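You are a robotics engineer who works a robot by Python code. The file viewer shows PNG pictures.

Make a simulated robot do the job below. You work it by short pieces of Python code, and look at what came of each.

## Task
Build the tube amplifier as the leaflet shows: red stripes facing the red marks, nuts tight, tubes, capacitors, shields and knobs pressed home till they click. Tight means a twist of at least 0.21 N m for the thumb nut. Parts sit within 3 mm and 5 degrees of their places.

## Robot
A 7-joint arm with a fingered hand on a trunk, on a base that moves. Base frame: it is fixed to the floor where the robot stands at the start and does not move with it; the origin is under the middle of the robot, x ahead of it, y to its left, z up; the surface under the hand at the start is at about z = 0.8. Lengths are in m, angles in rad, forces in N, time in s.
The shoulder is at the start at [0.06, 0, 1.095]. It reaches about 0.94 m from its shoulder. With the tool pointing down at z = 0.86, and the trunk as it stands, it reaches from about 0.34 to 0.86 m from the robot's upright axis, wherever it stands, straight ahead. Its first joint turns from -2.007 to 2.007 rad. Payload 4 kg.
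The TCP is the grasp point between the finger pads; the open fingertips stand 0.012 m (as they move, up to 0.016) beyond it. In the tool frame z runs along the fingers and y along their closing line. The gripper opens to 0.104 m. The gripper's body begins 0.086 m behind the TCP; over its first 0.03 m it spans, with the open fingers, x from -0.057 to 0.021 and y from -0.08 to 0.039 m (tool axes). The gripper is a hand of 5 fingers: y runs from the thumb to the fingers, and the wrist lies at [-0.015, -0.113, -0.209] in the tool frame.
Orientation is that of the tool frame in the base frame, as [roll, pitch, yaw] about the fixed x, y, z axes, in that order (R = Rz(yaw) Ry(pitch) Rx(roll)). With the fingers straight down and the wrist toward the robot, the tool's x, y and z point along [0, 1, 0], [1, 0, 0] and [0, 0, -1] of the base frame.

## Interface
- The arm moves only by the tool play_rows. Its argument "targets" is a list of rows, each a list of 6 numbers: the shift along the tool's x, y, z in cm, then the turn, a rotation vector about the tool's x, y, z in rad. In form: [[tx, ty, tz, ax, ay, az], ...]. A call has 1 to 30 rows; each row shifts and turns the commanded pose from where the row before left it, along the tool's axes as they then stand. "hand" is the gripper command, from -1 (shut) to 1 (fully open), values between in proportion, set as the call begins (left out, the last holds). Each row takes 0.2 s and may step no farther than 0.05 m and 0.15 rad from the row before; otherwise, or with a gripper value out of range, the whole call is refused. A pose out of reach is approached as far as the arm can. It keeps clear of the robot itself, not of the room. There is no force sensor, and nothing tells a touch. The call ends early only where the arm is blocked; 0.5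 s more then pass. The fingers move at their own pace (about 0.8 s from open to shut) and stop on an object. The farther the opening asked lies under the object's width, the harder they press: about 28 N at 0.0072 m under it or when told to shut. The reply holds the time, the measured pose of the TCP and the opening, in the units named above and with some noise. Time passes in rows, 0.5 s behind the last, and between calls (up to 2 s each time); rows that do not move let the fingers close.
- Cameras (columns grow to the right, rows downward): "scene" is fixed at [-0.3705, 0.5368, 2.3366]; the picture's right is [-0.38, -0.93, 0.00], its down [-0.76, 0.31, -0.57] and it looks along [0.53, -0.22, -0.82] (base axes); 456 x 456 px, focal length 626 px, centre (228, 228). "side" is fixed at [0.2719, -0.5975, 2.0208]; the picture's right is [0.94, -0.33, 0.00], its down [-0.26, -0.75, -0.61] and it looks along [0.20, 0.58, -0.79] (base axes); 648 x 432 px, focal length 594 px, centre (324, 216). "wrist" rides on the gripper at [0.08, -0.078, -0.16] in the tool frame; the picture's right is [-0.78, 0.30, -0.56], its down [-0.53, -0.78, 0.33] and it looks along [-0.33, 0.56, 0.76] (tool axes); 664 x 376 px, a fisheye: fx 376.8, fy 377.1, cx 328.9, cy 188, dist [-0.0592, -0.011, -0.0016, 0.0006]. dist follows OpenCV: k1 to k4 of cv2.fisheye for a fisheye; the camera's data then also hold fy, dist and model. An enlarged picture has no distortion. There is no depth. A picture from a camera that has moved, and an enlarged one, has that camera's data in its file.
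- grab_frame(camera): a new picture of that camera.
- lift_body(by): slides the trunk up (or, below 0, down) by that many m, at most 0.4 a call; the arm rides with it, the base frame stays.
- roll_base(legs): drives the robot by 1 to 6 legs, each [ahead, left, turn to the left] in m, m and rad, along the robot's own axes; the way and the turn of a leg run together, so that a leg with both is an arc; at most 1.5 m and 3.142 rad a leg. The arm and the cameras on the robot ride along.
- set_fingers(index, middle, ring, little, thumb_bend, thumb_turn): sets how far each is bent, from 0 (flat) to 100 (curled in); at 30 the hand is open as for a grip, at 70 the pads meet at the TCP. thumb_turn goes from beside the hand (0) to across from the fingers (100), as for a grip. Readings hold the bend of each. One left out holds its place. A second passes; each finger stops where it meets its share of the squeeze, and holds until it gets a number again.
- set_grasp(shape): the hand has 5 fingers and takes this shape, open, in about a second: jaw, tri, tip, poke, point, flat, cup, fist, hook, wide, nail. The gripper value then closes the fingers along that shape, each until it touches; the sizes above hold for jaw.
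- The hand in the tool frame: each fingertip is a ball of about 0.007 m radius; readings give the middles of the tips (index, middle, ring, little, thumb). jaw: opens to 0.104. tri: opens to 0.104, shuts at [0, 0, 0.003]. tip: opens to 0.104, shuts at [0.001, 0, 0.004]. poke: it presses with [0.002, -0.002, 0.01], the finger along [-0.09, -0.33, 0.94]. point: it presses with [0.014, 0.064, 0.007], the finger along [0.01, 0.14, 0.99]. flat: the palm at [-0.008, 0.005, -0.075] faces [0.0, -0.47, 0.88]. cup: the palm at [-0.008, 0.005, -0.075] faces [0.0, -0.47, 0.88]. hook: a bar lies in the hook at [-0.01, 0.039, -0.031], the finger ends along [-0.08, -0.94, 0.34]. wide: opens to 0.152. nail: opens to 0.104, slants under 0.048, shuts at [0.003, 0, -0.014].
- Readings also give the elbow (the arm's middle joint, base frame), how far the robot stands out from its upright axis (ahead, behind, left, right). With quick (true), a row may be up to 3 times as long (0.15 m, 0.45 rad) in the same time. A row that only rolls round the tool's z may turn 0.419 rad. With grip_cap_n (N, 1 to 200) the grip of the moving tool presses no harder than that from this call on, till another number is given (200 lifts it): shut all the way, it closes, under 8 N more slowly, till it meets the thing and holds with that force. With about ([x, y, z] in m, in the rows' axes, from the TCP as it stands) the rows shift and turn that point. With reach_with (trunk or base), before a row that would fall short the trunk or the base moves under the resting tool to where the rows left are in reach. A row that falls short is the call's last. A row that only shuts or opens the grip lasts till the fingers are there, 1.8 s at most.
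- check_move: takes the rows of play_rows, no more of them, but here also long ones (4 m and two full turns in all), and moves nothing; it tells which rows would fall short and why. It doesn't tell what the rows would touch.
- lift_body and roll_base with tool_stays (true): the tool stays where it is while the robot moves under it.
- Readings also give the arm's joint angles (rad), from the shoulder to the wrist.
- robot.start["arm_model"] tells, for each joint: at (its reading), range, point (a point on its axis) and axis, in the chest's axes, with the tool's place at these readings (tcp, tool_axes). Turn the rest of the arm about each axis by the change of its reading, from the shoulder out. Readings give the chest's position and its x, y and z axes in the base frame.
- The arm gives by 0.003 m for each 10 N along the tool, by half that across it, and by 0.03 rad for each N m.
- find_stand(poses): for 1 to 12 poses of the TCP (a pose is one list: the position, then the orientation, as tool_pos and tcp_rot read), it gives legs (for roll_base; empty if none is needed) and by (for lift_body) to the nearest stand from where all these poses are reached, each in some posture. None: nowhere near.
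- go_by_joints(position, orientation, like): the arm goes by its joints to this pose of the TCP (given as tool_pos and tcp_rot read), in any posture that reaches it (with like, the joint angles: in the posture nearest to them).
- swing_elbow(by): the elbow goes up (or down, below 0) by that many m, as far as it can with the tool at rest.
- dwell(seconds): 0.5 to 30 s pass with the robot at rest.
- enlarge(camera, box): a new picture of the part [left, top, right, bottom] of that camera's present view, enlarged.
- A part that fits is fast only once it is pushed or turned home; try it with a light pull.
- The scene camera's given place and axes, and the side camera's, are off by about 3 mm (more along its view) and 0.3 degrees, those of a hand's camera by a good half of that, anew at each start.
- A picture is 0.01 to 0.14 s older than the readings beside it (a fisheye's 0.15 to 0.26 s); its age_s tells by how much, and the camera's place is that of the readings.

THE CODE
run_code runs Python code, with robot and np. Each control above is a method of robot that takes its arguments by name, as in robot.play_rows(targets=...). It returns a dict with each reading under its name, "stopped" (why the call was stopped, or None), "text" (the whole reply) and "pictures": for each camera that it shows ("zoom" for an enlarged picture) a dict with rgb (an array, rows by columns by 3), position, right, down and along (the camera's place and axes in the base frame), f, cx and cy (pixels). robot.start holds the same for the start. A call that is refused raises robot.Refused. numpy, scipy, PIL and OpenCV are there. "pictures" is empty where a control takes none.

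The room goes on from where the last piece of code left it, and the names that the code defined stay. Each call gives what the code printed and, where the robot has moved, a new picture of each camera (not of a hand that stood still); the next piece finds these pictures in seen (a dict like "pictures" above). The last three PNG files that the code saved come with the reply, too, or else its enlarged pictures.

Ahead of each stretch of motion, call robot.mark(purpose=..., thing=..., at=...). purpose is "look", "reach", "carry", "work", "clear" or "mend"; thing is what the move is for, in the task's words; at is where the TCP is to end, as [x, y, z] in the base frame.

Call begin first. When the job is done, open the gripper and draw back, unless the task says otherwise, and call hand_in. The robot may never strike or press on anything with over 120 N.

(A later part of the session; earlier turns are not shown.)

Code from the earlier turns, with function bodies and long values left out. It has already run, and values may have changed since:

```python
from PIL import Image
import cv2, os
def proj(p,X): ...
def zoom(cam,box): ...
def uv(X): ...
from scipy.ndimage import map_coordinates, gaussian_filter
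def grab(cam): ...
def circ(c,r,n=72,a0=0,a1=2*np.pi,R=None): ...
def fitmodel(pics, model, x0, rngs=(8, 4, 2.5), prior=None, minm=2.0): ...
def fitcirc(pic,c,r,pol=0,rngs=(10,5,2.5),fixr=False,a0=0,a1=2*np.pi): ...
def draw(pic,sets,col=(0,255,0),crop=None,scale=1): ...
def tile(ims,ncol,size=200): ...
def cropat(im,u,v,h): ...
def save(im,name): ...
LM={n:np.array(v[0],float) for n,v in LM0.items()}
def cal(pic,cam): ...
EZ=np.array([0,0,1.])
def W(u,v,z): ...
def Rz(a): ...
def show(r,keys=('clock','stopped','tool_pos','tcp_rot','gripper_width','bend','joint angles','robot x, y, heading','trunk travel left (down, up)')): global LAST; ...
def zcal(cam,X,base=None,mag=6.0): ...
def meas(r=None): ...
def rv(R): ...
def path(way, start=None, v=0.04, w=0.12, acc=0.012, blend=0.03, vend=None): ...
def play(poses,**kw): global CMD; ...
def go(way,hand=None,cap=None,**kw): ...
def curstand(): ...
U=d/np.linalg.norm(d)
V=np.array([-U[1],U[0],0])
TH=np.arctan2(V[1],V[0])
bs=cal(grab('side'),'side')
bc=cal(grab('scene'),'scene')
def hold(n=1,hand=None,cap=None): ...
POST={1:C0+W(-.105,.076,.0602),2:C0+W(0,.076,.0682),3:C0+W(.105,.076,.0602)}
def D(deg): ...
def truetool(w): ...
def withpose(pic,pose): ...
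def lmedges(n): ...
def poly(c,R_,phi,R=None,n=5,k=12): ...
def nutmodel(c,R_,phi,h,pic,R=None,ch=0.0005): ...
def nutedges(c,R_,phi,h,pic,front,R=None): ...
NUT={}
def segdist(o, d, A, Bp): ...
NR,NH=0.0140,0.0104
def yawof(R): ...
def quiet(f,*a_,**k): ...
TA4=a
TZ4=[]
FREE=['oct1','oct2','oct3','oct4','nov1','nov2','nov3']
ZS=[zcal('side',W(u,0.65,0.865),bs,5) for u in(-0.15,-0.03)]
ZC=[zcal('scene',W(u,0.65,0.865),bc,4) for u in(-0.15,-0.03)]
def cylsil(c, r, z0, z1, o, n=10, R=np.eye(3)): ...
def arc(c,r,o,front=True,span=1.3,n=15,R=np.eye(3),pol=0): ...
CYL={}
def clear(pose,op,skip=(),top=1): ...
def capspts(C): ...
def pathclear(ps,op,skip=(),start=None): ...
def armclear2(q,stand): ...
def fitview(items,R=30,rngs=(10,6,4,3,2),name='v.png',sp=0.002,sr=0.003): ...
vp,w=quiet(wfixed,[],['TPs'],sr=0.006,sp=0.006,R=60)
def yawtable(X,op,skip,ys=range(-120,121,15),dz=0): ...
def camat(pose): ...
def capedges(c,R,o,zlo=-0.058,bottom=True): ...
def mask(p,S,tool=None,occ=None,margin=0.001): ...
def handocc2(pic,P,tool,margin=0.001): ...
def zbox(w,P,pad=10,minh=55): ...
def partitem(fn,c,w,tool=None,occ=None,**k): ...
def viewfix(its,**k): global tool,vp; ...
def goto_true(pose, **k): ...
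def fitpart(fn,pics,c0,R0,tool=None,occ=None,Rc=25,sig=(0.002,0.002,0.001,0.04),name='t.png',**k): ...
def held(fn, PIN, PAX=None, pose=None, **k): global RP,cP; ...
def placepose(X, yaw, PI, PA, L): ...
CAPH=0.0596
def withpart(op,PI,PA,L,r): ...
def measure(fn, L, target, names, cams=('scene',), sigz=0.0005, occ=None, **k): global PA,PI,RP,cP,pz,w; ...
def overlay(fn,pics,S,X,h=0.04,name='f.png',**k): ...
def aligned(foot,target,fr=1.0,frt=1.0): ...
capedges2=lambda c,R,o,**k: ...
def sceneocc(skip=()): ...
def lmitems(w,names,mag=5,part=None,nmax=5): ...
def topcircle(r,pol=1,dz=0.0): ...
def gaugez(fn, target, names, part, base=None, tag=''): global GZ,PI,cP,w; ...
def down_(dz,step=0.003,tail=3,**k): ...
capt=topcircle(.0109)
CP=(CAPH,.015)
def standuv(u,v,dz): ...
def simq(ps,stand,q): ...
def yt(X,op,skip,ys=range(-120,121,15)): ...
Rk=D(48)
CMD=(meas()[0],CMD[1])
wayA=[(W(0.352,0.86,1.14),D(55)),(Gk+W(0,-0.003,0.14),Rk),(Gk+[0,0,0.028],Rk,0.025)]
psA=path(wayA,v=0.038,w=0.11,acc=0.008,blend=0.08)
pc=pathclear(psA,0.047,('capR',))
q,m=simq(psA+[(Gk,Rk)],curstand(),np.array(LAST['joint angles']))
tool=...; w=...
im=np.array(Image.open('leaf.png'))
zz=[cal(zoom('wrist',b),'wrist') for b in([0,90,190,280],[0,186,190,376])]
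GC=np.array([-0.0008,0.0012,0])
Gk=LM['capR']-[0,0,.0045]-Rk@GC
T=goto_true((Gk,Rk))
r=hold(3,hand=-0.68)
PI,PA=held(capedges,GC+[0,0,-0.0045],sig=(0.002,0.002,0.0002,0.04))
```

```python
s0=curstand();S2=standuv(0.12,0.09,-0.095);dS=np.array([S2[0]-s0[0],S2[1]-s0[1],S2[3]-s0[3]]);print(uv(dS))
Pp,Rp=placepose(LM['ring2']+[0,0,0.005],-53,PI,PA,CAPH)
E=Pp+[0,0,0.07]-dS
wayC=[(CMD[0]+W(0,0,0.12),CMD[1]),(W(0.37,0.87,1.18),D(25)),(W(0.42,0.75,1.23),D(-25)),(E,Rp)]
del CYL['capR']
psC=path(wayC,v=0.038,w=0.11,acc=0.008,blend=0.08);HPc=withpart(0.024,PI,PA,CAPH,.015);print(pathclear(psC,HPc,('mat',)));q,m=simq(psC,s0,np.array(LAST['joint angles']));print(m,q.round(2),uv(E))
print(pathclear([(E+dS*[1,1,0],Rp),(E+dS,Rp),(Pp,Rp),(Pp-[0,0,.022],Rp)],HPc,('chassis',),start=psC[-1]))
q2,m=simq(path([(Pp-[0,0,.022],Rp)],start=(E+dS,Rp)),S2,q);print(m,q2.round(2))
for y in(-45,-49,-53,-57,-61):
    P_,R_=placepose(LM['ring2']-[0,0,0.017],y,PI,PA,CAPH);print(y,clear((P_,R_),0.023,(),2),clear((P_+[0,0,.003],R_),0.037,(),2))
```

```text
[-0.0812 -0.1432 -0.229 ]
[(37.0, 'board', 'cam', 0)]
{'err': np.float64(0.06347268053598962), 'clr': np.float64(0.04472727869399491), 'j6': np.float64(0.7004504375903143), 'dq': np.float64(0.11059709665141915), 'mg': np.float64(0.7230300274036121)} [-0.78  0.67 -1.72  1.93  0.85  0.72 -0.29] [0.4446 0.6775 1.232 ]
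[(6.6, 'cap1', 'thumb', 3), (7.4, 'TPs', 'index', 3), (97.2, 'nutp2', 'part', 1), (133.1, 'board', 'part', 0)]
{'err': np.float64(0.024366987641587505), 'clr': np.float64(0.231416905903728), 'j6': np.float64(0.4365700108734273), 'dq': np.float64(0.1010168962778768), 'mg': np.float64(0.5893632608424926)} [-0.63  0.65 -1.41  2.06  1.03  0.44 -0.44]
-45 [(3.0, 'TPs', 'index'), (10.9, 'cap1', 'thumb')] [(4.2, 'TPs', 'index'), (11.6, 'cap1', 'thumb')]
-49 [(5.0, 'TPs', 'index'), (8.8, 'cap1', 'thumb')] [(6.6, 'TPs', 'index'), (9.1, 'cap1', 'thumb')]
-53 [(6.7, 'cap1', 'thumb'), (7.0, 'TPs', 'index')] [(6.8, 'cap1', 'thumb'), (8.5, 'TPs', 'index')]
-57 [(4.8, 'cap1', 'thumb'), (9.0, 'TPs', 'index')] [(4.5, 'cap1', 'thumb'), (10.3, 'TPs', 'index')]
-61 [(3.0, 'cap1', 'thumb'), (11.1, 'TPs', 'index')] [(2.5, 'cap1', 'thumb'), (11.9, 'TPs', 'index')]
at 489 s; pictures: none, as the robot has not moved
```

```python
robot.mark(purpose='carry',thing='capacitor',at=[float(x) for x in Pp-[0,0,0.019]])
r=play(psC)
assert not r['stopped']
dl=Rz(-s0[2])@(dS*[1,1,0]);r=robot.roll_base(legs=[[float(dl[0]),float(dl[1]),0]]);show(r);print(uv(meas()[0]))
assert not r['stopped'] and abs(uv(meas()[0])[1]-0.534)<0.012
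r=robot.lift_body(by=float(dS[2]));show(r)
CMD=(meas()[0],CMD[1]);print(uv(CMD[0]),(rv(meas()[1]@CMD[1].T)*1000).round(1),uv([*LAST['robot x, y, heading'][:2],0]))
```

```text
clock: 495.3 | stopped: None | gripper_width: 0.0213 | bend: [63.0, 61.0, 100.0, 100.0, 61.0, 100.0] | joint angles: [-0.707, 0.66, -1.688, 1.923, 0.899, 0.724, -0.363]
  uvz [0.4459 0.6762 1.2324] err mm [-0.8 -1.7  0.4] mrad [ 1.  -2.   0.2] rows 26
clock: 497.1 | stopped: None | tool_pos: [0.6306, -0.1374, 1.2326] | tcp_rot: [3.108, 0.009, 1.028] | gripper_width: 0.021 | bend: [63.0, 62.0, 100.0, 100.0, 61.0, 100.0] | joint angles: [-0.71, 0.658, -1.689, 1.925, 0.899, 0.723, -0.365] | robot x, y, heading: [0.1329, -0.0797, 0.385] | trunk travel left (down, up): [-0.809, 0.181]
[0.3638 0.5331 1.2326]
clock: 500.5 | stopped: None | tool_pos: [0.6289, -0.1364, 1.0046] | tcp_rot: [3.108, 0.009, 1.028] | gripper_width: 0.0211 | bend: [63.0, 62.0, 100.0, 100.0, 61.0, 100.0] | joint angles: [-0.728, 0.658, -1.7, 1.93, 0.892, 0.723, -0.354] | robot x, y, heading: [0.1326, -0.0796, 0.383] | trunk travel left (down, up): [-0.58, 0.41]
[0.3622 0.5319 1.0046] [ 1.  -2.  -1.8] [0.1235 0.0931 0.    ]
at 501 s; pictures: scene, wrist, side
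```

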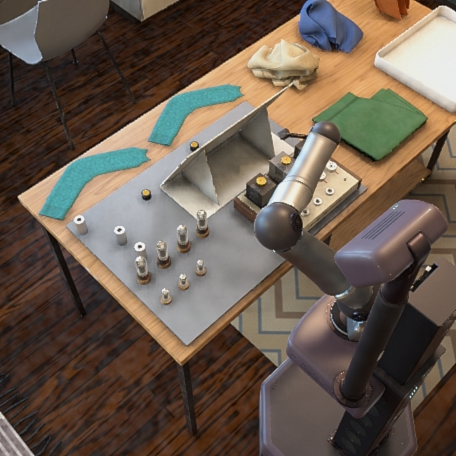

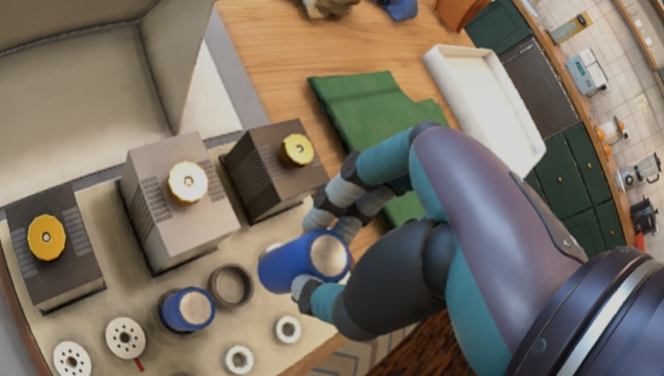

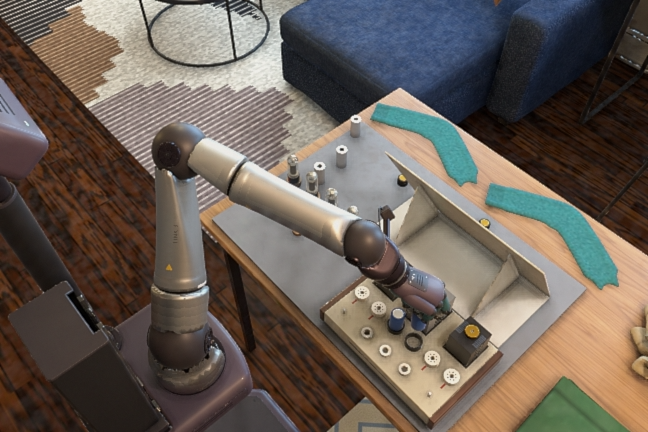

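```python
foot=measure(capedges,CAPH,LM['ring2'],['oct1','oct2','nov2','nov3','ring2'],cams=(),sigz=0.0002) if False else None
w=cal(grab('wrist'),'wrist');viewfix(lmitems(w,['oct1','oct2','nov2','nov3','ring2'],part=CP),sp=0.004,sr=0.006)
def nutE(c,ph,o):
    P,T,D_=poly(c,NR,TH+np.radians(ph),n=4);fr=((o-P)*D_).sum(1)>0
    return [(P[~fr]-[0,0,.0005],T[~fr],D_[~fr],0),(P[fr]-[0,0,NH],T[fr],D_[fr],0),(*circ(c-[0,0,.0004],.00335,20),0)]
NPH={};ims=[]
for k,ph0 in((1,27.5),(2,2.0),(3,19)):
    c=POST[k]+[0,0,.0013];p=withpose(zcal('wrist',c,withpose(w,vp),6),vp);S=nutE(c,ph0,vp[0])
    mod=lambda x,p:[((P-c)@Rz(x[3]).T+c+x[:3],T@Rz(x[3]).T,D_@Rz(x[3]).T,0) for P,T,D_,_ in S]
    x,e=fitmodel([p],mod,np.zeros(4),(8,4,2,2),prior=lambda y:y[2:3]/0.00002);NPH[k]=(ph0+np.degrees(x[3]))%30;print(k,(uv(x[:3])*1000).round(2),round(NPH[k],1),round(e,2))
    LM['N%d'%k]=c;ims.append(cropat(draw(p,[m[0] for m in mod(x,p)]),*proj(p,c),200))
p=withpose(zcal('wrist',LM['cap1'],withpose(w,vp),6),vp);c,r_,e=fitcirc(p,LM['cap1'],.011,1);print('cap1',(uv(c-LM['cap1'])*1000).round(2),r_,e)
save(tile(ims,3,500),'a.png')
_lme=lmedges
def lmedges(n,o=None):
    if n[0]=='N': return nutE(LM[n],NPH[int(n[1])],w['position'] if o is None else o)
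    return _lme(n)
ALIAS={'N1':'nutp1','N2':'nutp2','N3':'nutp3'}
def lmitems(w,names,mag=5,part=None,nmax=5,minfr=0.6):
    out=[];tl=truetool(w)
    def occf(n):
        so=sceneocc([n,ALIAS.get(n)])
        def occ(o,P):
            m=so(o,P)
            if part is not None: m|=segdist(o,(P-o)*.999,tl[0]+tl[1]@PI,tl[0]+tl[1]@(PI-PA[:,2]*part[0]))<part[1]+.002
            return m
        return occ
    c=[]
    for n in names:
        if ((LM[n]-w['position'])@w['along'])<0.02: continue
        E=lmedges(n,w['position']);m=mask(w,E,tl,occf(n),0.003);fr=sum(len(s[0]) for s in m)/sum(len(s[0]) for s in E)
        if fr>minfr: c.append((fr+(0.3 if n[:3] in('oct','nov') else 0),n))
    for fr,n in sorted(c,reverse=True)[:nmax]:
        p=zbox(w,circ(LM[n]-[0,0,.003],.021,8)[0],pad=8,minh=66);out.append((p,mask(p,lmedges(n,w['position']),tl,occf(n),0.003)))
    return out
def measure(fn,L,target,names,cams=(),sigz=0.0002,occ=None,r=.015,sigt=0.04,**k):
    global cP,RP,PI,PA,w,pz
    w=cal(grab('wrist'),'wrist');viewfix(lmitems(w,names,part=(L,r)),sp=0.004,sr=0.006)
    c0=tool[0]+tool[1]@PI;R0=tool[1]@PA;wv=withpose(w,vp);occ=occ or sceneocc()
    pz=[withpose(zbox(wv,np.vstack([s[0] for s in fn(c0,R0,vp[0],**k)]),pad=22),vp)]+[zcal(c_,c0-R0[:,2]*L/2,{'scene':bc,'side':bs}[c_],6) for c_ in cams]
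    cP,RP,e=fitpart(fn,pz,c0,R0,tool,occ,sig=(0.002,0.002,sigz,sigt),Rc=25 if not cams else 10,**k);PI,PA=tool[1].T@(cP-tool[0]),tool[1].T@RP
    foot=cP-RP[:,2]*L;print('  foot rel target',((uv(foot)-uv(target))*1000).round(2),'top',((uv(cP)-uv(target))*1000).round(2),'axis uv deg',np.degrees(uv(RP[:,2])[:2]).round(2),'in tool',(PI*1000).round(2),np.degrees(PA[:2,2]).round(2),'res',round(e,2));return foot
ALL=FREE+['ring2','cap1','N1','N2','N3']
foot=measure(capedges,CAPH,LM['ring2'],ALL,cams=('side',))
```

```text
view fix mm [-0.1  0.9 -0.2] mrad [-0.1  0.9 -0.3] res 0.16
  tool vs cmd uvz [0.8 0.8 0.1] mrad [ 0.2 -0.8 -4.2]  reading vs cmd [0. 0. 0.]
1 [-0.05  0.16 -0.  ] 28.5 0.07
2 [-0.12  0.11  0.  ] 0.1 0.18
3 [-0.19  0.2   0.  ] 19.9 0.16
cap1 [-0.08  0.16  0.  ] 0.010953297409636215 0.14530256213167891
  view fix mm [-0.8  0.6 -0.2] mrad [ 0.9 -1.6 -0.4] res 0.22
  tool vs cmd uvz [0.9 0.3 0.1] mrad [ 1.2 -3.4 -4.3]  reading vs cmd [0. 0. 0.]
  foot rel target [ 0.45 -2.02 76.61] top [ -1.37  -2.82 136.17] axis uv deg [-1.75 -0.77] in tool [-1.24  1.3  -4.52] [-0.03  0.13] res 0.35
at 501 s; pictures: a.png, v.png, t.png
```

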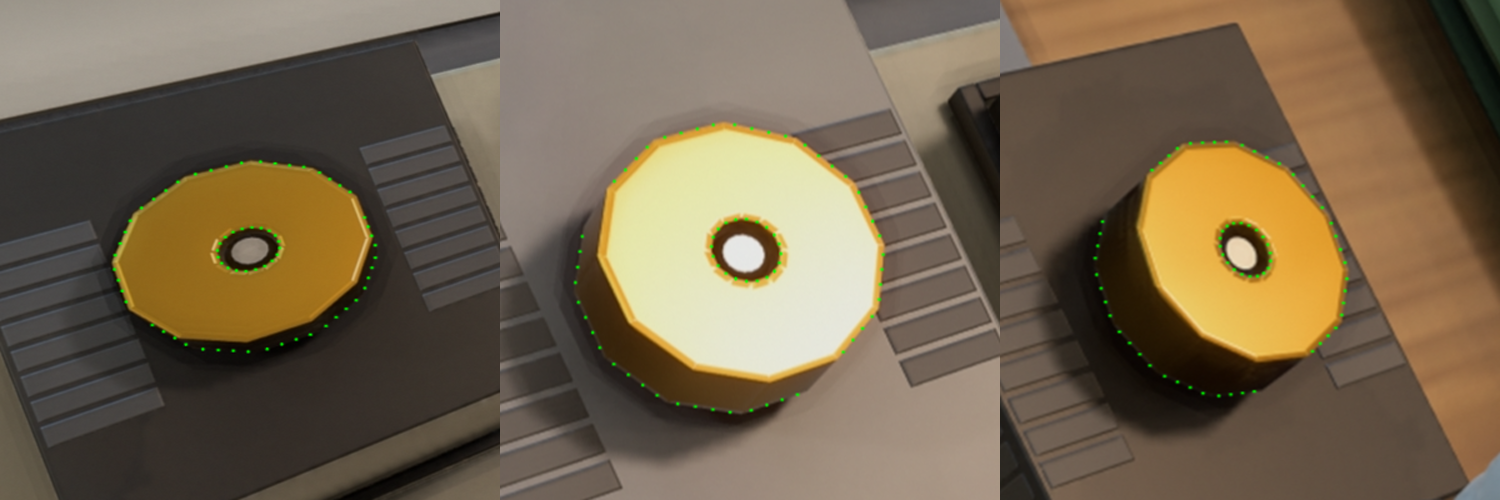

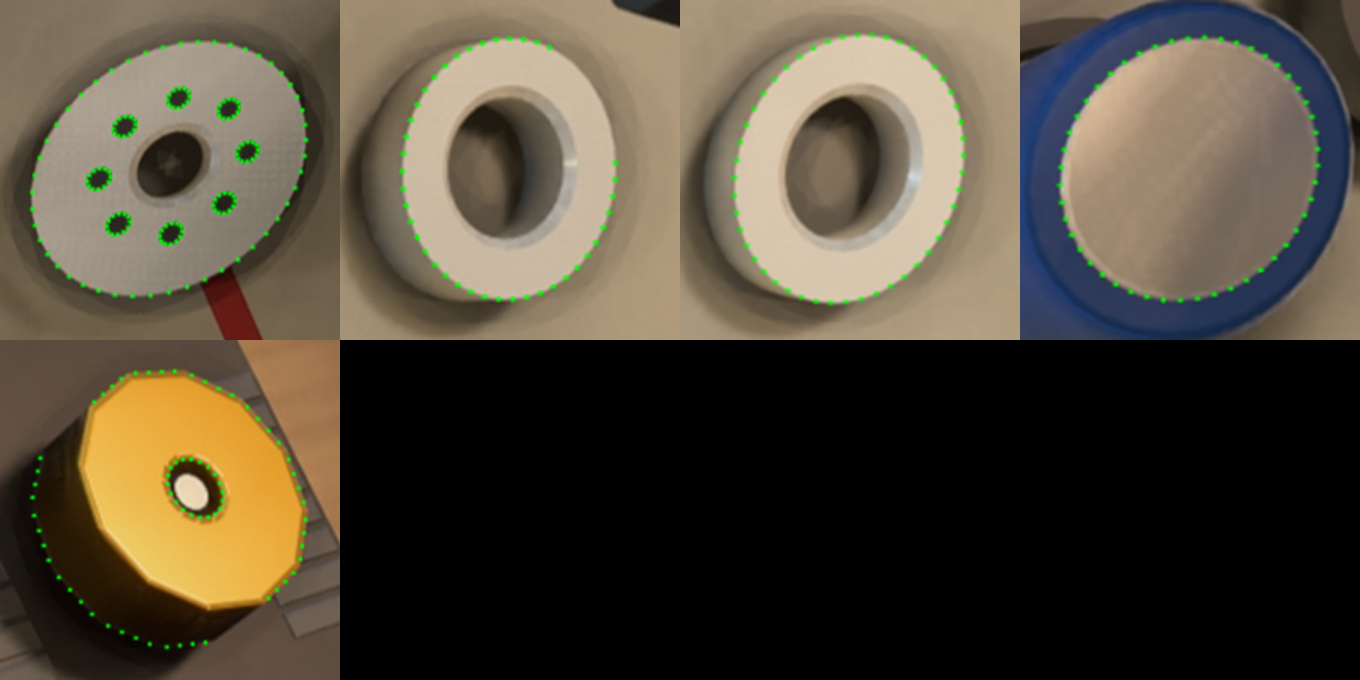

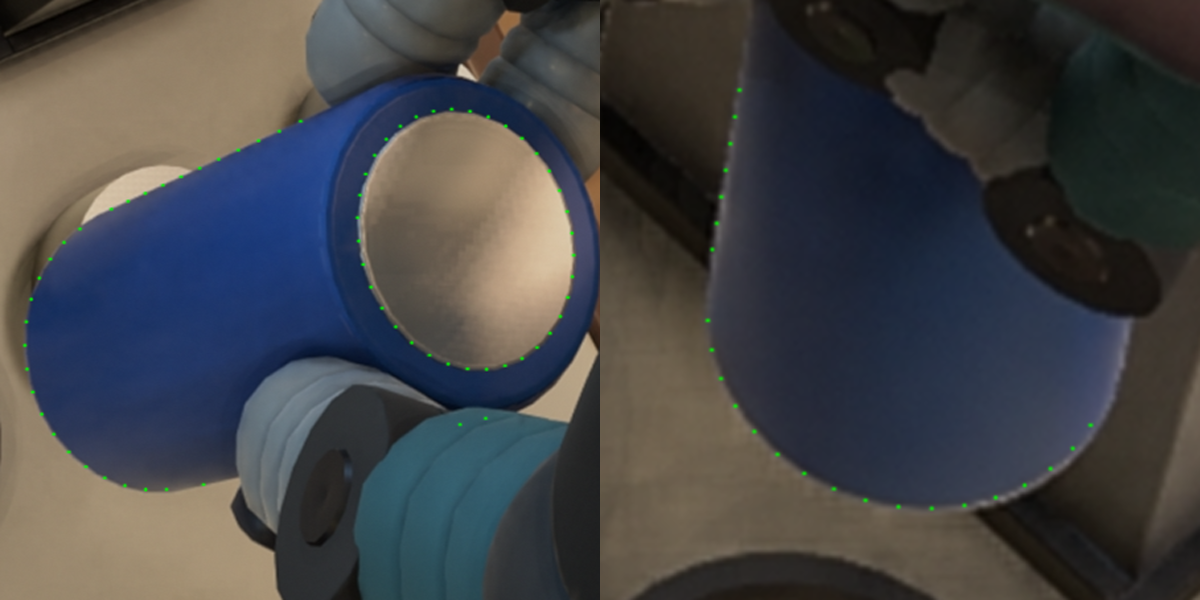

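```python
def approach(foot,target,h,**k):
    p1,R1=aligned(foot,target);dz=foot[2]-target[2]-h
    ps=path([(p1-[0,0,dz*0.6],R1),(p1-[0,0,dz],R1,0.012)],v=0.025,acc=0.007,blend=0.02);return play(ps+[ps[-1]]*3,**k)
r=approach(foot,LM['ring2'],0.005)
foot=measure(capedges,CAPH,LM['ring2'],ALL,cams=('side',))
```

```text
clock: 502.6 | stopped: None | gripper_width: 0.0211 | bend: [63.0, 62.0, 100.0, 100.0, 61.0, 100.0] | joint angles: [-0.585, 0.653, -1.457, 2.011, 1.023, 0.553, -0.456]
  uvz [0.3653 0.5358 0.9331] err mm [ 1.8 -1.3  0. ] mrad [-0.7 -7.3 -4.1] rows 10
  view fix mm [-0.5 -0.8 -0.3] mrad [ 2.2  0.9 -1.6] res 0.32
  tool vs cmd uvz [ 1.7  0.5 -0.7] mrad [ 0.7 -8.9 -5.6]  reading vs cmd [1.9 1.2 0. ]
  foot rel target [1.01 0.5  3.54] top [ 1.15  0.01 63.14] axis uv deg [ 0.13 -0.47] in tool [-1.55  1.49 -3.93] [-0.34  0.24] res 0.36
at 503 s; pictures: scene, wrist, side, v.png, t.png
```

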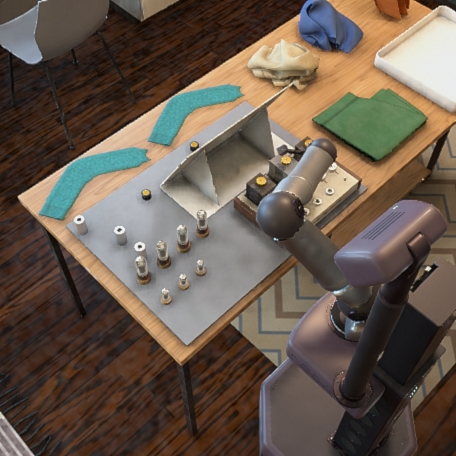

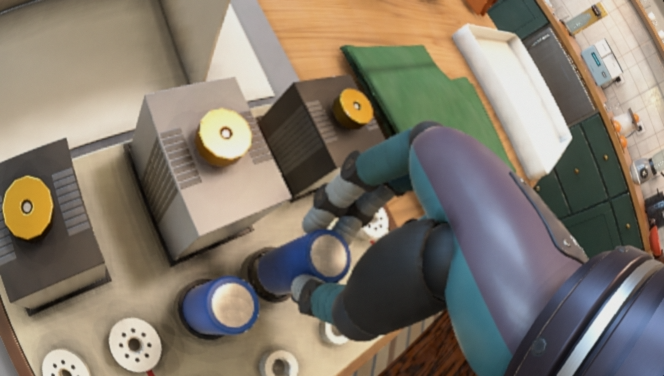

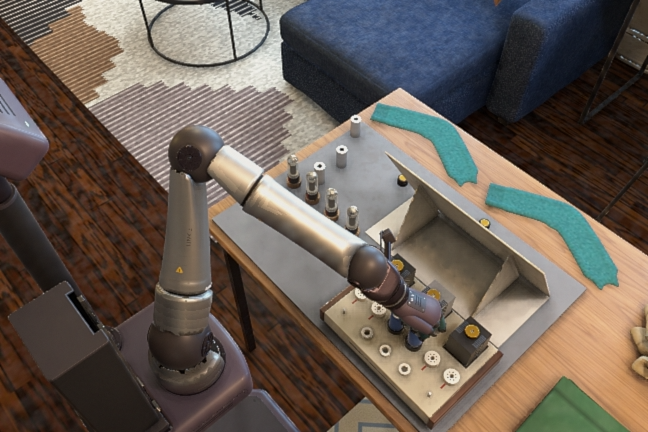

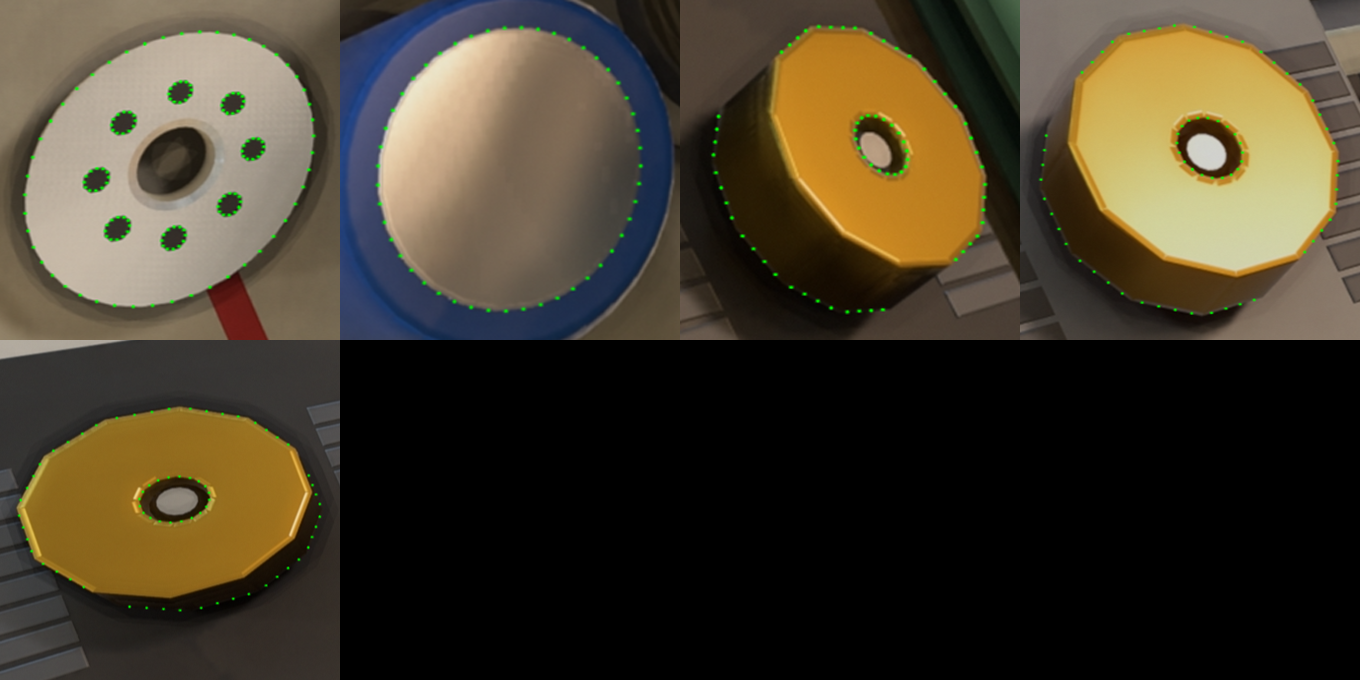

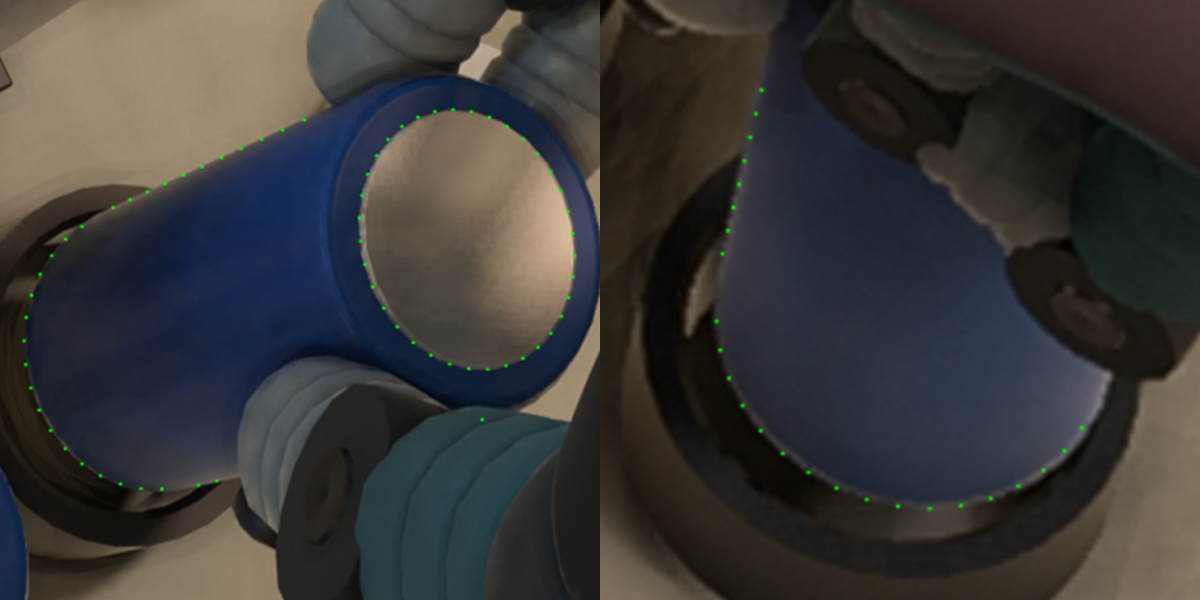

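```python
def insert(foot,target,depth,fr=1.0,frt=1.0):
    p1,R1=aligned(foot,target,fr,frt);h=foot[2]-target[2]
    zs=[min(.0015,h/2),h-.0005]+list(np.linspace(h,h+depth,int(np.ceil(depth/.003))+1)[1:])
    return quiet(play,[(p1-[0,0,z],R1) for z in zs]+[(p1-[0,0,zs[-1]],R1)]*3)
def gaugez2(fn,target,names,part,tag):
    global PI
    return gaugez(fn,target,names,part,tag=tag)
PI[2]=-0.0044
r=insert(foot,LM['ring2'],0.008)
g0=dict(gaugez(capt,LM['ring2'],ALL,CP,tag='in'))
if abs(g0['top_axis']-51.8)<1.5:
    robot.mark(purpose='work',thing='capacitor',at=[float(x) for x in CMD[0]-[0,0,.006]])
    down_((g0['top_axis']-46.3+9.5)/1000);g1=dict(gaugez(capt,LM['ring2'],ALL,CP,tag='press'))
    if g1['top_axis']<46.9:
        down_(-0.0112,step=0.005);g2=dict(gaugez(capt,LM['ring2'],ALL,CP,tag='pull'))
```

```text
in cmd z 48.4 give -1.17 (reading -0.5) top: on axis 50.88, by hand 51.02; in tool z -3.78; side 0.03 res 0.73 lat [1.6 0.6] tips z [4.  2.2 3. ]
press cmd z 34.3 give 5.17 (reading 5.1) top: on axis 45.99, by hand 44.73; in tool z -5.23; side 0.09 res 0.70 lat [2.7 0.9] tips z [2.7 2.2 3. ]
pull cmd z 45.5 give -4.07 (reading -2.8) top: on axis 46.12, by hand 45.67; in tool z -4.21; side 0.11 res 0.35 lat [2.1 0.6] tips z [2.7 2.8 3. ]
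at 508 s; pictures: scene, wrist, side, v.png, t.png
```

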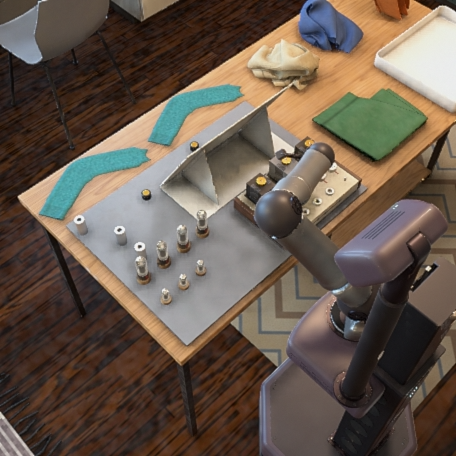

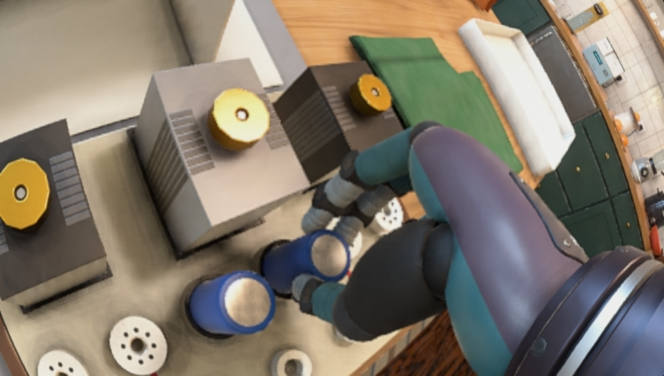

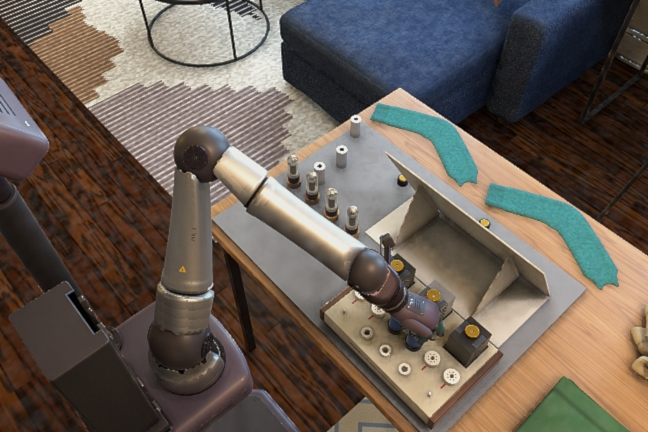

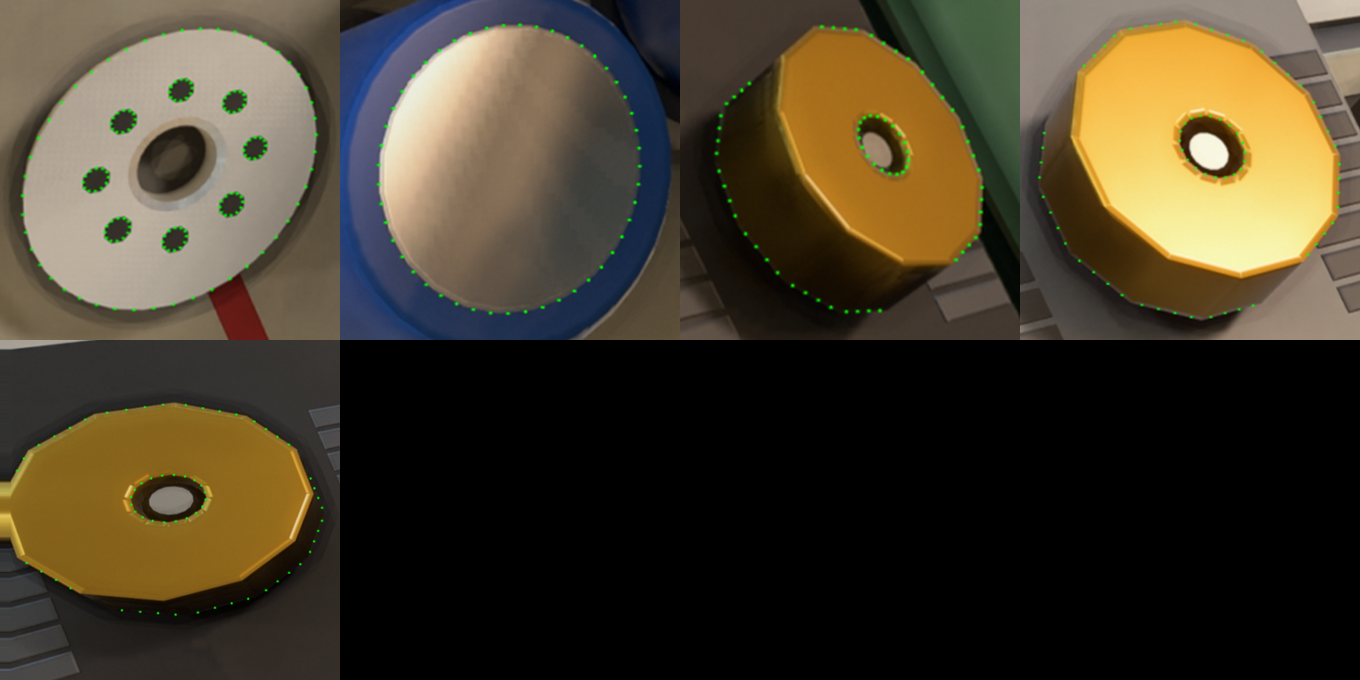

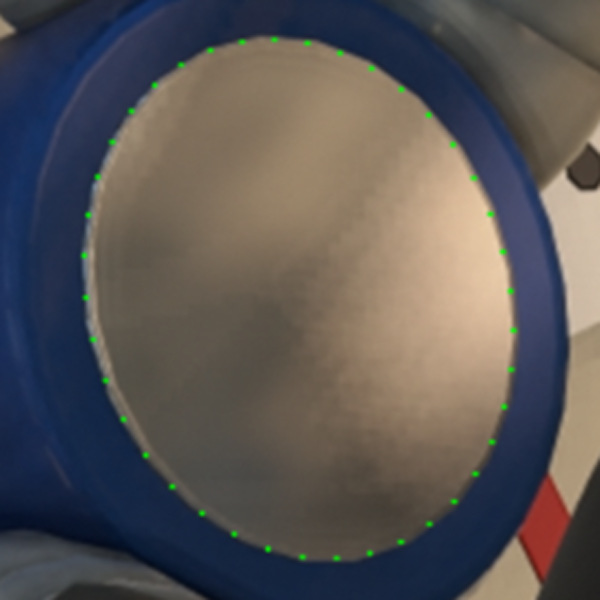

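```python
CYL['cap2']=(LM['ring2']+[0,0,.0463],.015,0);LM['cap2']=LM['ring2']+[0,0,.0462]
for i in range(4):
    c=W(-0.180+0.075*i,0.6603,0)+0;CYL['big%d'%(i+1)]=(c+[0,0,.912],.0152,.015);CYL['bh%d'%(i+1)]=(c+[0,0,.826],.0203,0)
def holderE(c,o,r=.0201):
    c0=np.array([c[0],c[1],0]);return cylsil(c0,r,.8115,c[2]-.002,o,5)+arc(c0+[0,0,.8103],r,o,span=1.4,n=25)
o=TZ4[0]['position']
its=[(TZ4[i],holderE(CYL['bh%d'%(i+1)][0],o)) for i in range(4)]+[(TA4,nutedges(LM['nut1'],NR,NUT['nut1'][3],NH,TA4,nutmodel(LM['nut1'],NR,NUT['nut1'][3],NH,TA4)[3]))]
vp4=fitview(its,R=30,sp=0.003,sr=0.004);Z4=[withpose(p,vp4) for p in TZ4]
def unwrap(p,c,R,r,z0,z1,a0=-100,a1=100,res=0.0001):
    a=np.radians(np.arange(a0,a1,0.25));z=np.arange(z1,z0,-res);A,Z=np.meshgrid(a,z)
    d=-V*np.cos(A)[...,None]+U*np.sin(A)[...,None];G=c+(r*d+Z[...,None]*EZ)@R.T
    q=proj(p,G.reshape(-1,3)).reshape(*A.shape,2).astype(np.float32)-0.5;return cv2.remap(p['rgb'],q[...,0],q[...,1],cv2.INTER_LINEAR),np.degrees(a)
def stripe(p,c,R,z0,z1,r=.0161,a0=-100,a1=100):
    im,a=unwrap(p,c,R,r,z0,z1,a0,a1);f=im.astype(float);red=np.clip(f[...,0]-(f[...,1]+f[...,2])/2-8,0,None).mean(0);red=gaussian_filter(red,1.5)
    i=red.argmax();h=red[i]/2;lo=i;hi=i
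    while lo>0 and red[lo]>h: lo-=1
    while hi<len(a)-1 and red[hi]>h: hi+=1
    return (a[lo]+a[hi])/2,a[hi]-a[lo],red[i]
ims=[]
for i in range(4):
    c=CYL['bh%d'%(i+1)][0];print(i+1,'stripe (deg CCW from front, width, strength)',np.round(stripe(Z4[i],c,np.eye(3),.004,.017),1),'side',np.round(stripe(ZS[0 if i<2 else 1],c,np.eye(3),.004,.017),1),'scene',np.round(stripe(ZC[0 if i<2 else 1],c,np.eye(3),.004,.017),1))
    ims.append(unwrap(Z4[i],c,np.eye(3),.016,-.003,.026)[0])
save(np.vstack([np.hstack(ims[:2]),np.hstack(ims[2:])]),'a.png')
```

```text
view fix mm [ 0.7  1.3 -0.3] mrad [-2.1 -0.4 -3.3] res 0.32
1 stripe (deg CCW from front, width, strength) [-0.1 15.2 54.9] side [-1.8 19.  53.5] scene [-0.1 17.2 54.8]
2 stripe (deg CCW from front, width, strength) [ 0.5 16.  49.3] side [-1.1 18.8 54.9] scene [ 0.2 17.5 51.8]
3 stripe (deg CCW from front, width, strength) [ 1.5 16.5 44.6] side [-0.8 18.  48.2] scene [ 0.2 18.  49. ]
4 stripe (deg CCW from front, width, strength) [ 3.  18.5 42.6] side [-1.5 16.  16.8] scene [ 0.  17.5 41.1]
at 508 s; pictures: v.png, a.png
```

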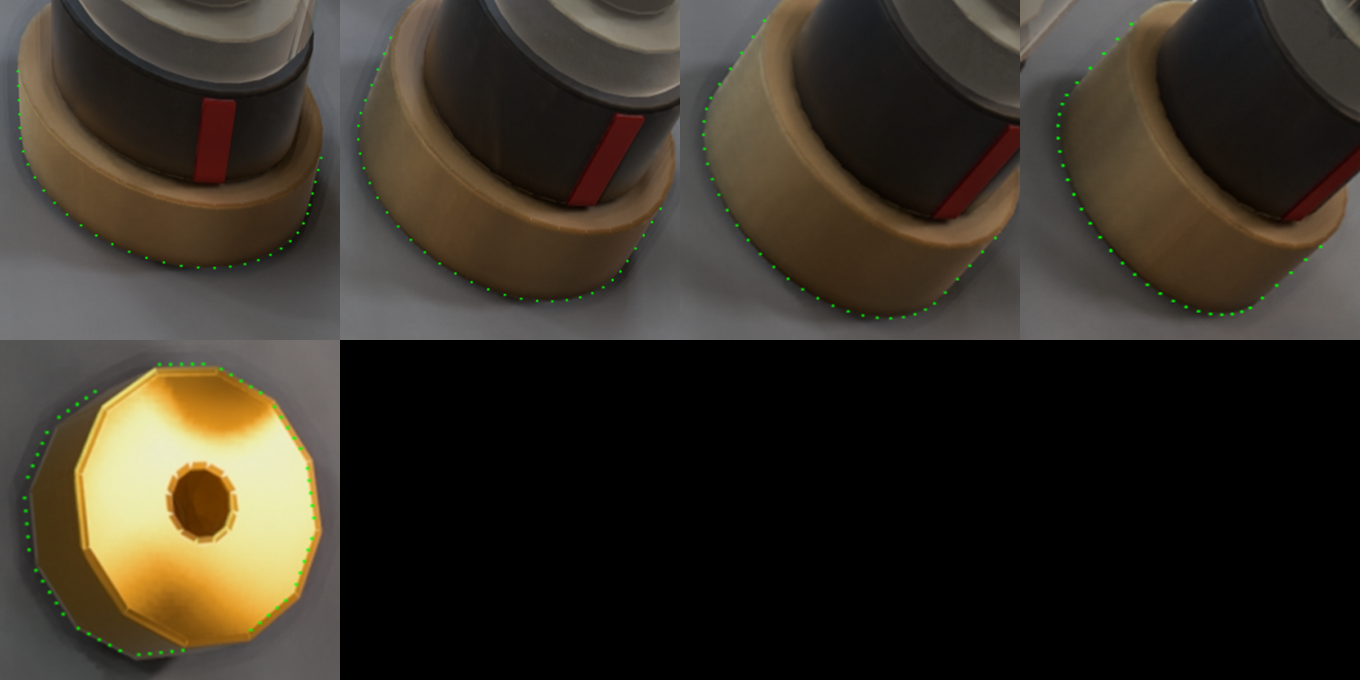

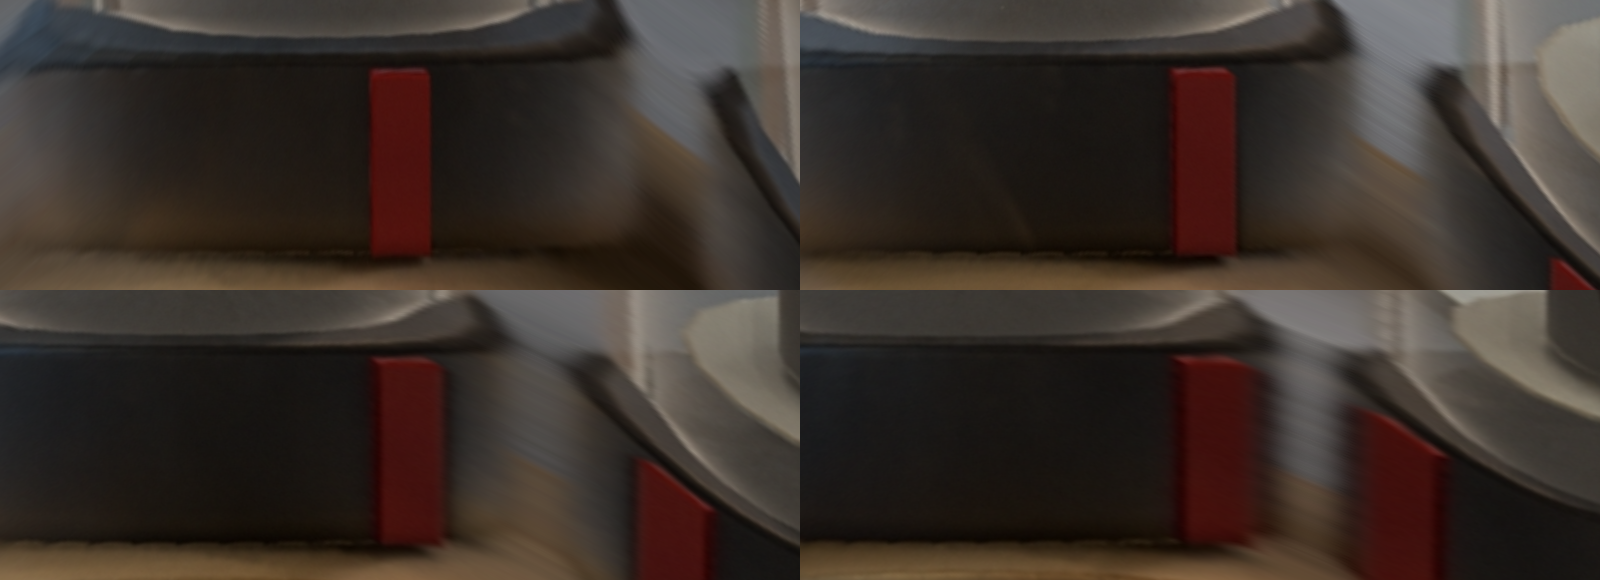

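```python
TL=0.086;GT=np.array([-0.0008,0.0012,0]);YT=25;RT=D(YT)
def tubeway(i,k,start):
    top=CYL['big%d'%i][0];G=top-[0,0,.017]-RT@GT;u=uv(top)[0];P=LM['oct%d'%k]+[0,0,TL+0.020-.017]-RT@GT;uk=uv(P)[0];sp=uv(start[0])
    A=[(start[0]+[0,0,0.035],start[1]),(W((sp[0]+u)/2,0.56,0.995),D(YT if abs(yawof(start[1])-YT)<10 else 0)),(G+W(0.0,-0.012,0.062),RT),(G+[0,0,0.028],RT,0.02)]
    C=[(G+[0,0,0.035],RT,0.015),(G+W(0.012,-0.05,0.075),RT),(W(min(0.14,uk-0.07),0.535,1.015),RT),(P+W(-0.01,0,0.05),RT),(P,RT,0.014)]
    return G,P,A,C
SAVE=dict(CYL);q=np.array(LAST['joint angles']);st=CMD
for i in(4,3,2,1):
    G,P,A,C=tubeway(i,i,st);psA=path(A,start=st,v=0.038,w=0.11,acc=0.008,blend=0.04);psC=path(C,start=(G,RT),v=0.038,w=0.11,acc=0.008,blend=0.035)
    ca=pathclear(psA,0.044,('cap2',) if i==4 else('o%d'%(i+1),),start=st);del CYL['big%d'%i]
    cc=pathclear(psC,withpart(0.023,GT+[0,0,-.017],np.diag([1,-1,-1.]),TL+.016,.016),('bh%d'%i,'mat'),start=(G,RT))
    q,m=simq(psA+[(G,RT)],curstand(),q);q1=q.copy();q,m2=simq(psC+[(P-[0,0,.02],RT)],curstand(),q);st=(P-[0,0,.02],RT);CYL['o%d'%i]=(LM['oct%d'%i]+[0,0,TL],.0152,.015)
    print(i,ca[:2],cc[:3]);print('   ',len(psA),{k:round(float(x),2) for k,x in m.items()},q1.round(2),len(psC),{k:round(float(x),2) for k,x in m2.items()},q.round(2))
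CYL.clear();CYL.update(SAVE)
```

```text
4 [(6.8, 'cap1', 'thumb', 0), (7.7, 'TPs', 'index', 1)] [(2.9, 'cap2', 'part', 15), (3.3, 'cap1', 'part', 13), (12.4, 'chassis', 'part', 22)]
    20 {'err': 0.07, 'clr': 0.12, 'j6': 0.52, 'dq': 0.17, 'mg': 0.57} [-0.74  0.57 -0.9   1.84  1.31  0.68 -1.37] 23 {'err': 133.07, 'clr': 0.12, 'j6': 0.64, 'dq': 0.41, 'mg': 0.0} [-1.81 -0.31 -2.57  1.52  0.41  0.99 -1.53]
3 [(13.4, 'big3', 'middle', 19), (18.0, 'T2s', 'middle', 0)] [(1.8, 'cap2', 'part', 17), (3.0, 'cap1', 'part', 15), (12.4, 'chassis', 'part', 22)]
    20 {'err': 308.89, 'clr': 0.2, 'j6': 0.51, 'dq': 0.36, 'mg': 0.0} [-1.95 -0.31 -1.8   1.97 -1.21  0.68  0.79] 23 {'err': 308.09, 'clr': 0.21, 'j6': 0.52, 'dq': 0.25, 'mg': 0.0} [-1.83 -0.31 -2.57  1.65  0.47  0.93 -1.53]
2 [(13.4, 'big2', 'middle', 20), (18.1, 'T2s', 'middle', 0)] [(12.4, 'chassis', 'part', 20), (22.2, 'cap1', 'part', 19), (26.6, 'T1s', 'part', 17)]
    21 {'err': 403.98, 'clr': 0.21, 'j6': 0.5, 'dq': 0.4, 'mg': 0.0} [-1.95 -0.31 -1.75  2.   -1.31  0.84  1.05] 21 {'err': 398.81, 'clr': 0.21, 'j6': 0.54, 'dq': 0.24, 'mg': 0.0} [-1.54 -0.31 -1.99  2.    0.36  0.65 -1.22]
1 [(13.4, 'big1', 'middle', 18), (17.8, 'T1s', 'middle', 0)] [(12.4, 'chassis', 'part', 20), (22.1, 'o2', 'part', 19), (26.6, 'T1s', 'part', 17)]
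    19 {'err': 0.87, 'clr': 0.2, 'j6': 0.65, 'dq': 0.13, 'mg': 0.0} [-1.24  0.84 -1.09  1.6   1.24  0.65 -0.74] 21 {'err': 0.09, 'clr': 0.2, 'j6': 0.63, 'dq': 0.15, 'mg': 0.15} [-1.7  -0.17 -2.11  2.08  0.6   0.63 -1.31]
at 508 s; pictures: none, as the robot has not moved
```

```python
def cycle(stand,yt,vmid=0.545,zmid=1.03,pr=False):
    global RT,YT
    YT=yt;RT=D(yt);s0=curstand();q=np.array(LAST['joint angles']);st=(CMD[0]+[0,0,0.04],CMD[1])
    q,_=simq(path([st]),s0,q);st=(st[0]+[stand[0]-s0[0],stand[1]-s0[1],stand[3]-s0[3]],st[1]);M=[];Q=[]
    for i in(4,3,2,1):
        G,P,A,C=tubeway(i,i,st);A[1]=(A[1][0]+W(0,vmid-0.545,0),A[1][1]);C[2]=(W(uv(C[2][0])[0],vmid,zmid),RT)
        if i==4: A=A[1:]
        psA=path(A,start=st,v=0.038,w=0.11,acc=0.008,blend=0.04);psC=path(C,start=(G,RT),v=0.038,w=0.11,acc=0.008,blend=0.035)
        q,m=simq(psA+[(G,RT)],stand,q);Q.append(q);q,m2=simq(psC+[(P-[0,0,.02],RT)],stand,q);Q.append(q);st=(P-[0,0,.02],RT);M+=[m,m2]
    Q=np.array(Q)
    return 'err %.0f j6 %.2f dq %.2f mg %.2f J3 %s'%(max(m['err'] for m in M),min(m['j6'] for m in M),max(m['dq'] for m in M),min(m['mg'] for m in M),Q[:,2].round(1))
for us,vs,dz in[(0.1235,0.093,-0.095),(0.1235,0.093,0.0),(0.1235,0.02,-0.095),(0.0,0.093,-0.095),(0.0,0.093,-0.02),(0.02,0.05,-0.095)]:
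    for yt in(25,42): print(us,vs,dz,yt,cycle(standuv(us,vs,dz),yt))
```

```text
0.1235 0.093 -0.095 25 err 404 j6 0.50 dq 0.40 mg 0.00 J3 [-0.9 -2.6 -1.8 -2.6 -1.7 -2.  -1.1 -2.1]
0.1235 0.093 -0.095 42 err 0 j6 0.62 dq 0.22 mg 0.26 J3 [-0.8 -1.  -0.9 -1.  -1.  -1.2 -1.  -1.2]
0.1235 0.093 0.0 25 err 0 j6 0.37 dq 0.14 mg 0.46 J3 [-0.6 -0.9 -0.6 -0.9 -0.7 -0.9 -0.7 -1. ]
0.1235 0.093 0.0 42 err 0 j6 0.42 dq 0.14 mg 0.45 J3 [-0.6 -0.8 -0.6 -0.8 -0.6 -0.9 -0.6 -0.9]
0.1235 0.02 -0.095 25 err 0 j6 0.64 dq 0.14 mg 0.51 J3 [-0.8 -0.9 -0.9 -0.9 -0.9 -1.  -1.  -1.1]
0.1235 0.02 -0.095 42 err 0 j6 0.64 dq 0.12 mg 0.31 J3 [-0.7 -0.8 -0.8 -0.9 -0.8 -1.  -0.8 -1. ]
0.0 0.093 -0.095 25 err 0 j6 0.61 dq 0.19 mg 0.30 J3 [-0.9 -0.9 -0.9 -0.9 -1.  -1.1 -1.  -1.1]
0.0 0.093 -0.095 42 err 0 j6 0.62 dq 0.17 mg 0.12 J3 [-0.8 -0.8 -0.9 -0.9 -0.9 -1.  -0.9 -1.1]
0.0 0.093 -0.02 25 err 0 j6 0.43 dq 0.14 mg 0.44 J3 [-0.7 -0.8 -0.7 -0.8 -0.7 -0.9 -0.7 -0.9]
0.0 0.093 -0.02 42 err 0 j6 0.51 dq 0.16 mg 0.25 J3 [-0.6 -0.8 -0.7 -0.8 -0.6 -0.9 -0.6 -0.9]
0.02 0.05 -0.095 25 err 0 j6 0.63 dq 0.14 mg 0.36 J3 [-0.8 -0.9 -0.9 -0.9 -0.9 -1.  -0.9 -1.1]
0.02 0.05 -0.095 42 err 0 j6 0.63 dq 0.16 mg 0.17 J3 [-0.8 -0.8 -0.8 -0.9 -0.8 -1.  -0.8 -1. ]
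at 508 s; pictures: none, as the robot has not moved
```

```python
YT=28;RT=D(YT)
def tubeway(i,k,start):
    top=CYL['big%d'%i][0];G=top-[0,0,.017]-RT@GT;u=uv(top)[0];P=LM['oct%d'%k]+[0,0,TL+0.020-.017]-RT@GT;uk=uv(P)[0];sp=uv(start[0])
    A=[(start[0]+[0,0,0.04],start[1]),(W((sp[0]+u)/2,0.575,0.995),RT),(G+W(0.004,-0.010,0.062),RT),(G+[0,0,0.028],RT,0.02)]
    C=[(G+[0,0,0.035],RT,0.015),(G+W(0.012,-0.05,0.075),RT),(W(min(0.16,uk-0.07),0.545,1.025),RT),(P+W(-0.004,0,0.062),RT),(P,RT,0.014)]
    return G,P,A,C
robot.mark(purpose='clear',thing='capacitor',at=[float(x) for x in CMD[0]+[0,0,.09]])
p,R=CMD;r=play([(p-[0,0,.002],R),(p-[0,0,.002],R)],hand=2*0.037/0.104-1)
r=robot.lift_body(by=0.088);show(r);CMD=(meas()[0],CMD[1])
G,P,A,C=tubeway(4,4,CMD);A=[(W(0.2,0.575,1.0),D(-5))]+A[2:]
robot.mark(purpose='reach',thing='big tube',at=[float(x) for x in G])
psA=path(A,v=0.038,w=0.11,acc=0.008,blend=0.04);pc=pathclear(psA,0.044);q,m=simq(psA,curstand(),np.array(LAST['joint angles']));print(pc,m,q.round(2))
assert pc[0][0]>10 and m['err']<1
r=play(psA+[psA[-1]]*3,hand=2*0.046/0.104-1)
w=cal(grab('wrist'),'wrist');p=zbox(w,np.vstack([circ(CYL['big4'][0],.02,8)[0],circ(CYL['bh4'][0]-[0,0,.016],.02,8)[0]]));save((255*(p['rgb']/255.)**0.8).astype(np.uint8),'a.png')
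```

```text
clock: 508.9 | stopped: None | gripper_width: 0.0367 | bend: [56.0, 56.0, 98.0, 99.0, 57.0, 100.0] | joint angles: [-0.559, 0.672, -1.405, 2.025, 1.061, 0.52, -0.482]
  uvz [0.3633 0.5354 0.9163] err mm [ 1.  -0.6 -0.3] mrad [-1.2 -6.  -6. ] rows 2
clock: 510.4 | stopped: None | tool_pos: [0.6321, -0.1372, 1.0032] | tcp_rot: [3.141, 0.009, 1.024] | gripper_width: 0.0369 | bend: [56.0, 56.0, 95.0, 96.0, 56.0, 100.0] | joint angles: [-0.55, 0.67, -1.396, 2.023, 1.059, 0.518, -0.482] | robot x, y, heading: [0.1326, -0.0796, 0.383] | trunk travel left (down, up): [-0.668, 0.322]
[(13.4, 'big4', 'middle', 18), (51.9, 'board', 'palm', 13), (52.7, 'nutp2', 'index', 4), (52.8, 'nutp1', 'middle', 9)] {'err': np.float64(0.08991008082482524), 'clr': np.float64(0.12420507300703891), 'j6': np.float64(0.40395219785852526), 'dq': np.float64(0.1036549391127094), 'mg': np.float64(0.5203976109602482)} [-0.54  0.63 -0.65  1.87  1.48  0.59 -1.63]
clock: 515.7 | stopped: None | gripper_width: 0.0452 | bend: [52.0, 52.0, 95.0, 96.0, 53.0, 100.0] | joint angles: [-0.496, 0.625, -0.654, 1.871, 1.489, 0.627, -1.67]
  uvz [0.0449 0.6615 0.9257] err mm [2.5 0.9 2.7] mrad [-0.5 -6.1 -3.7] rows 22
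at 516 s; pictures: scene, wrist, side, a.png
```

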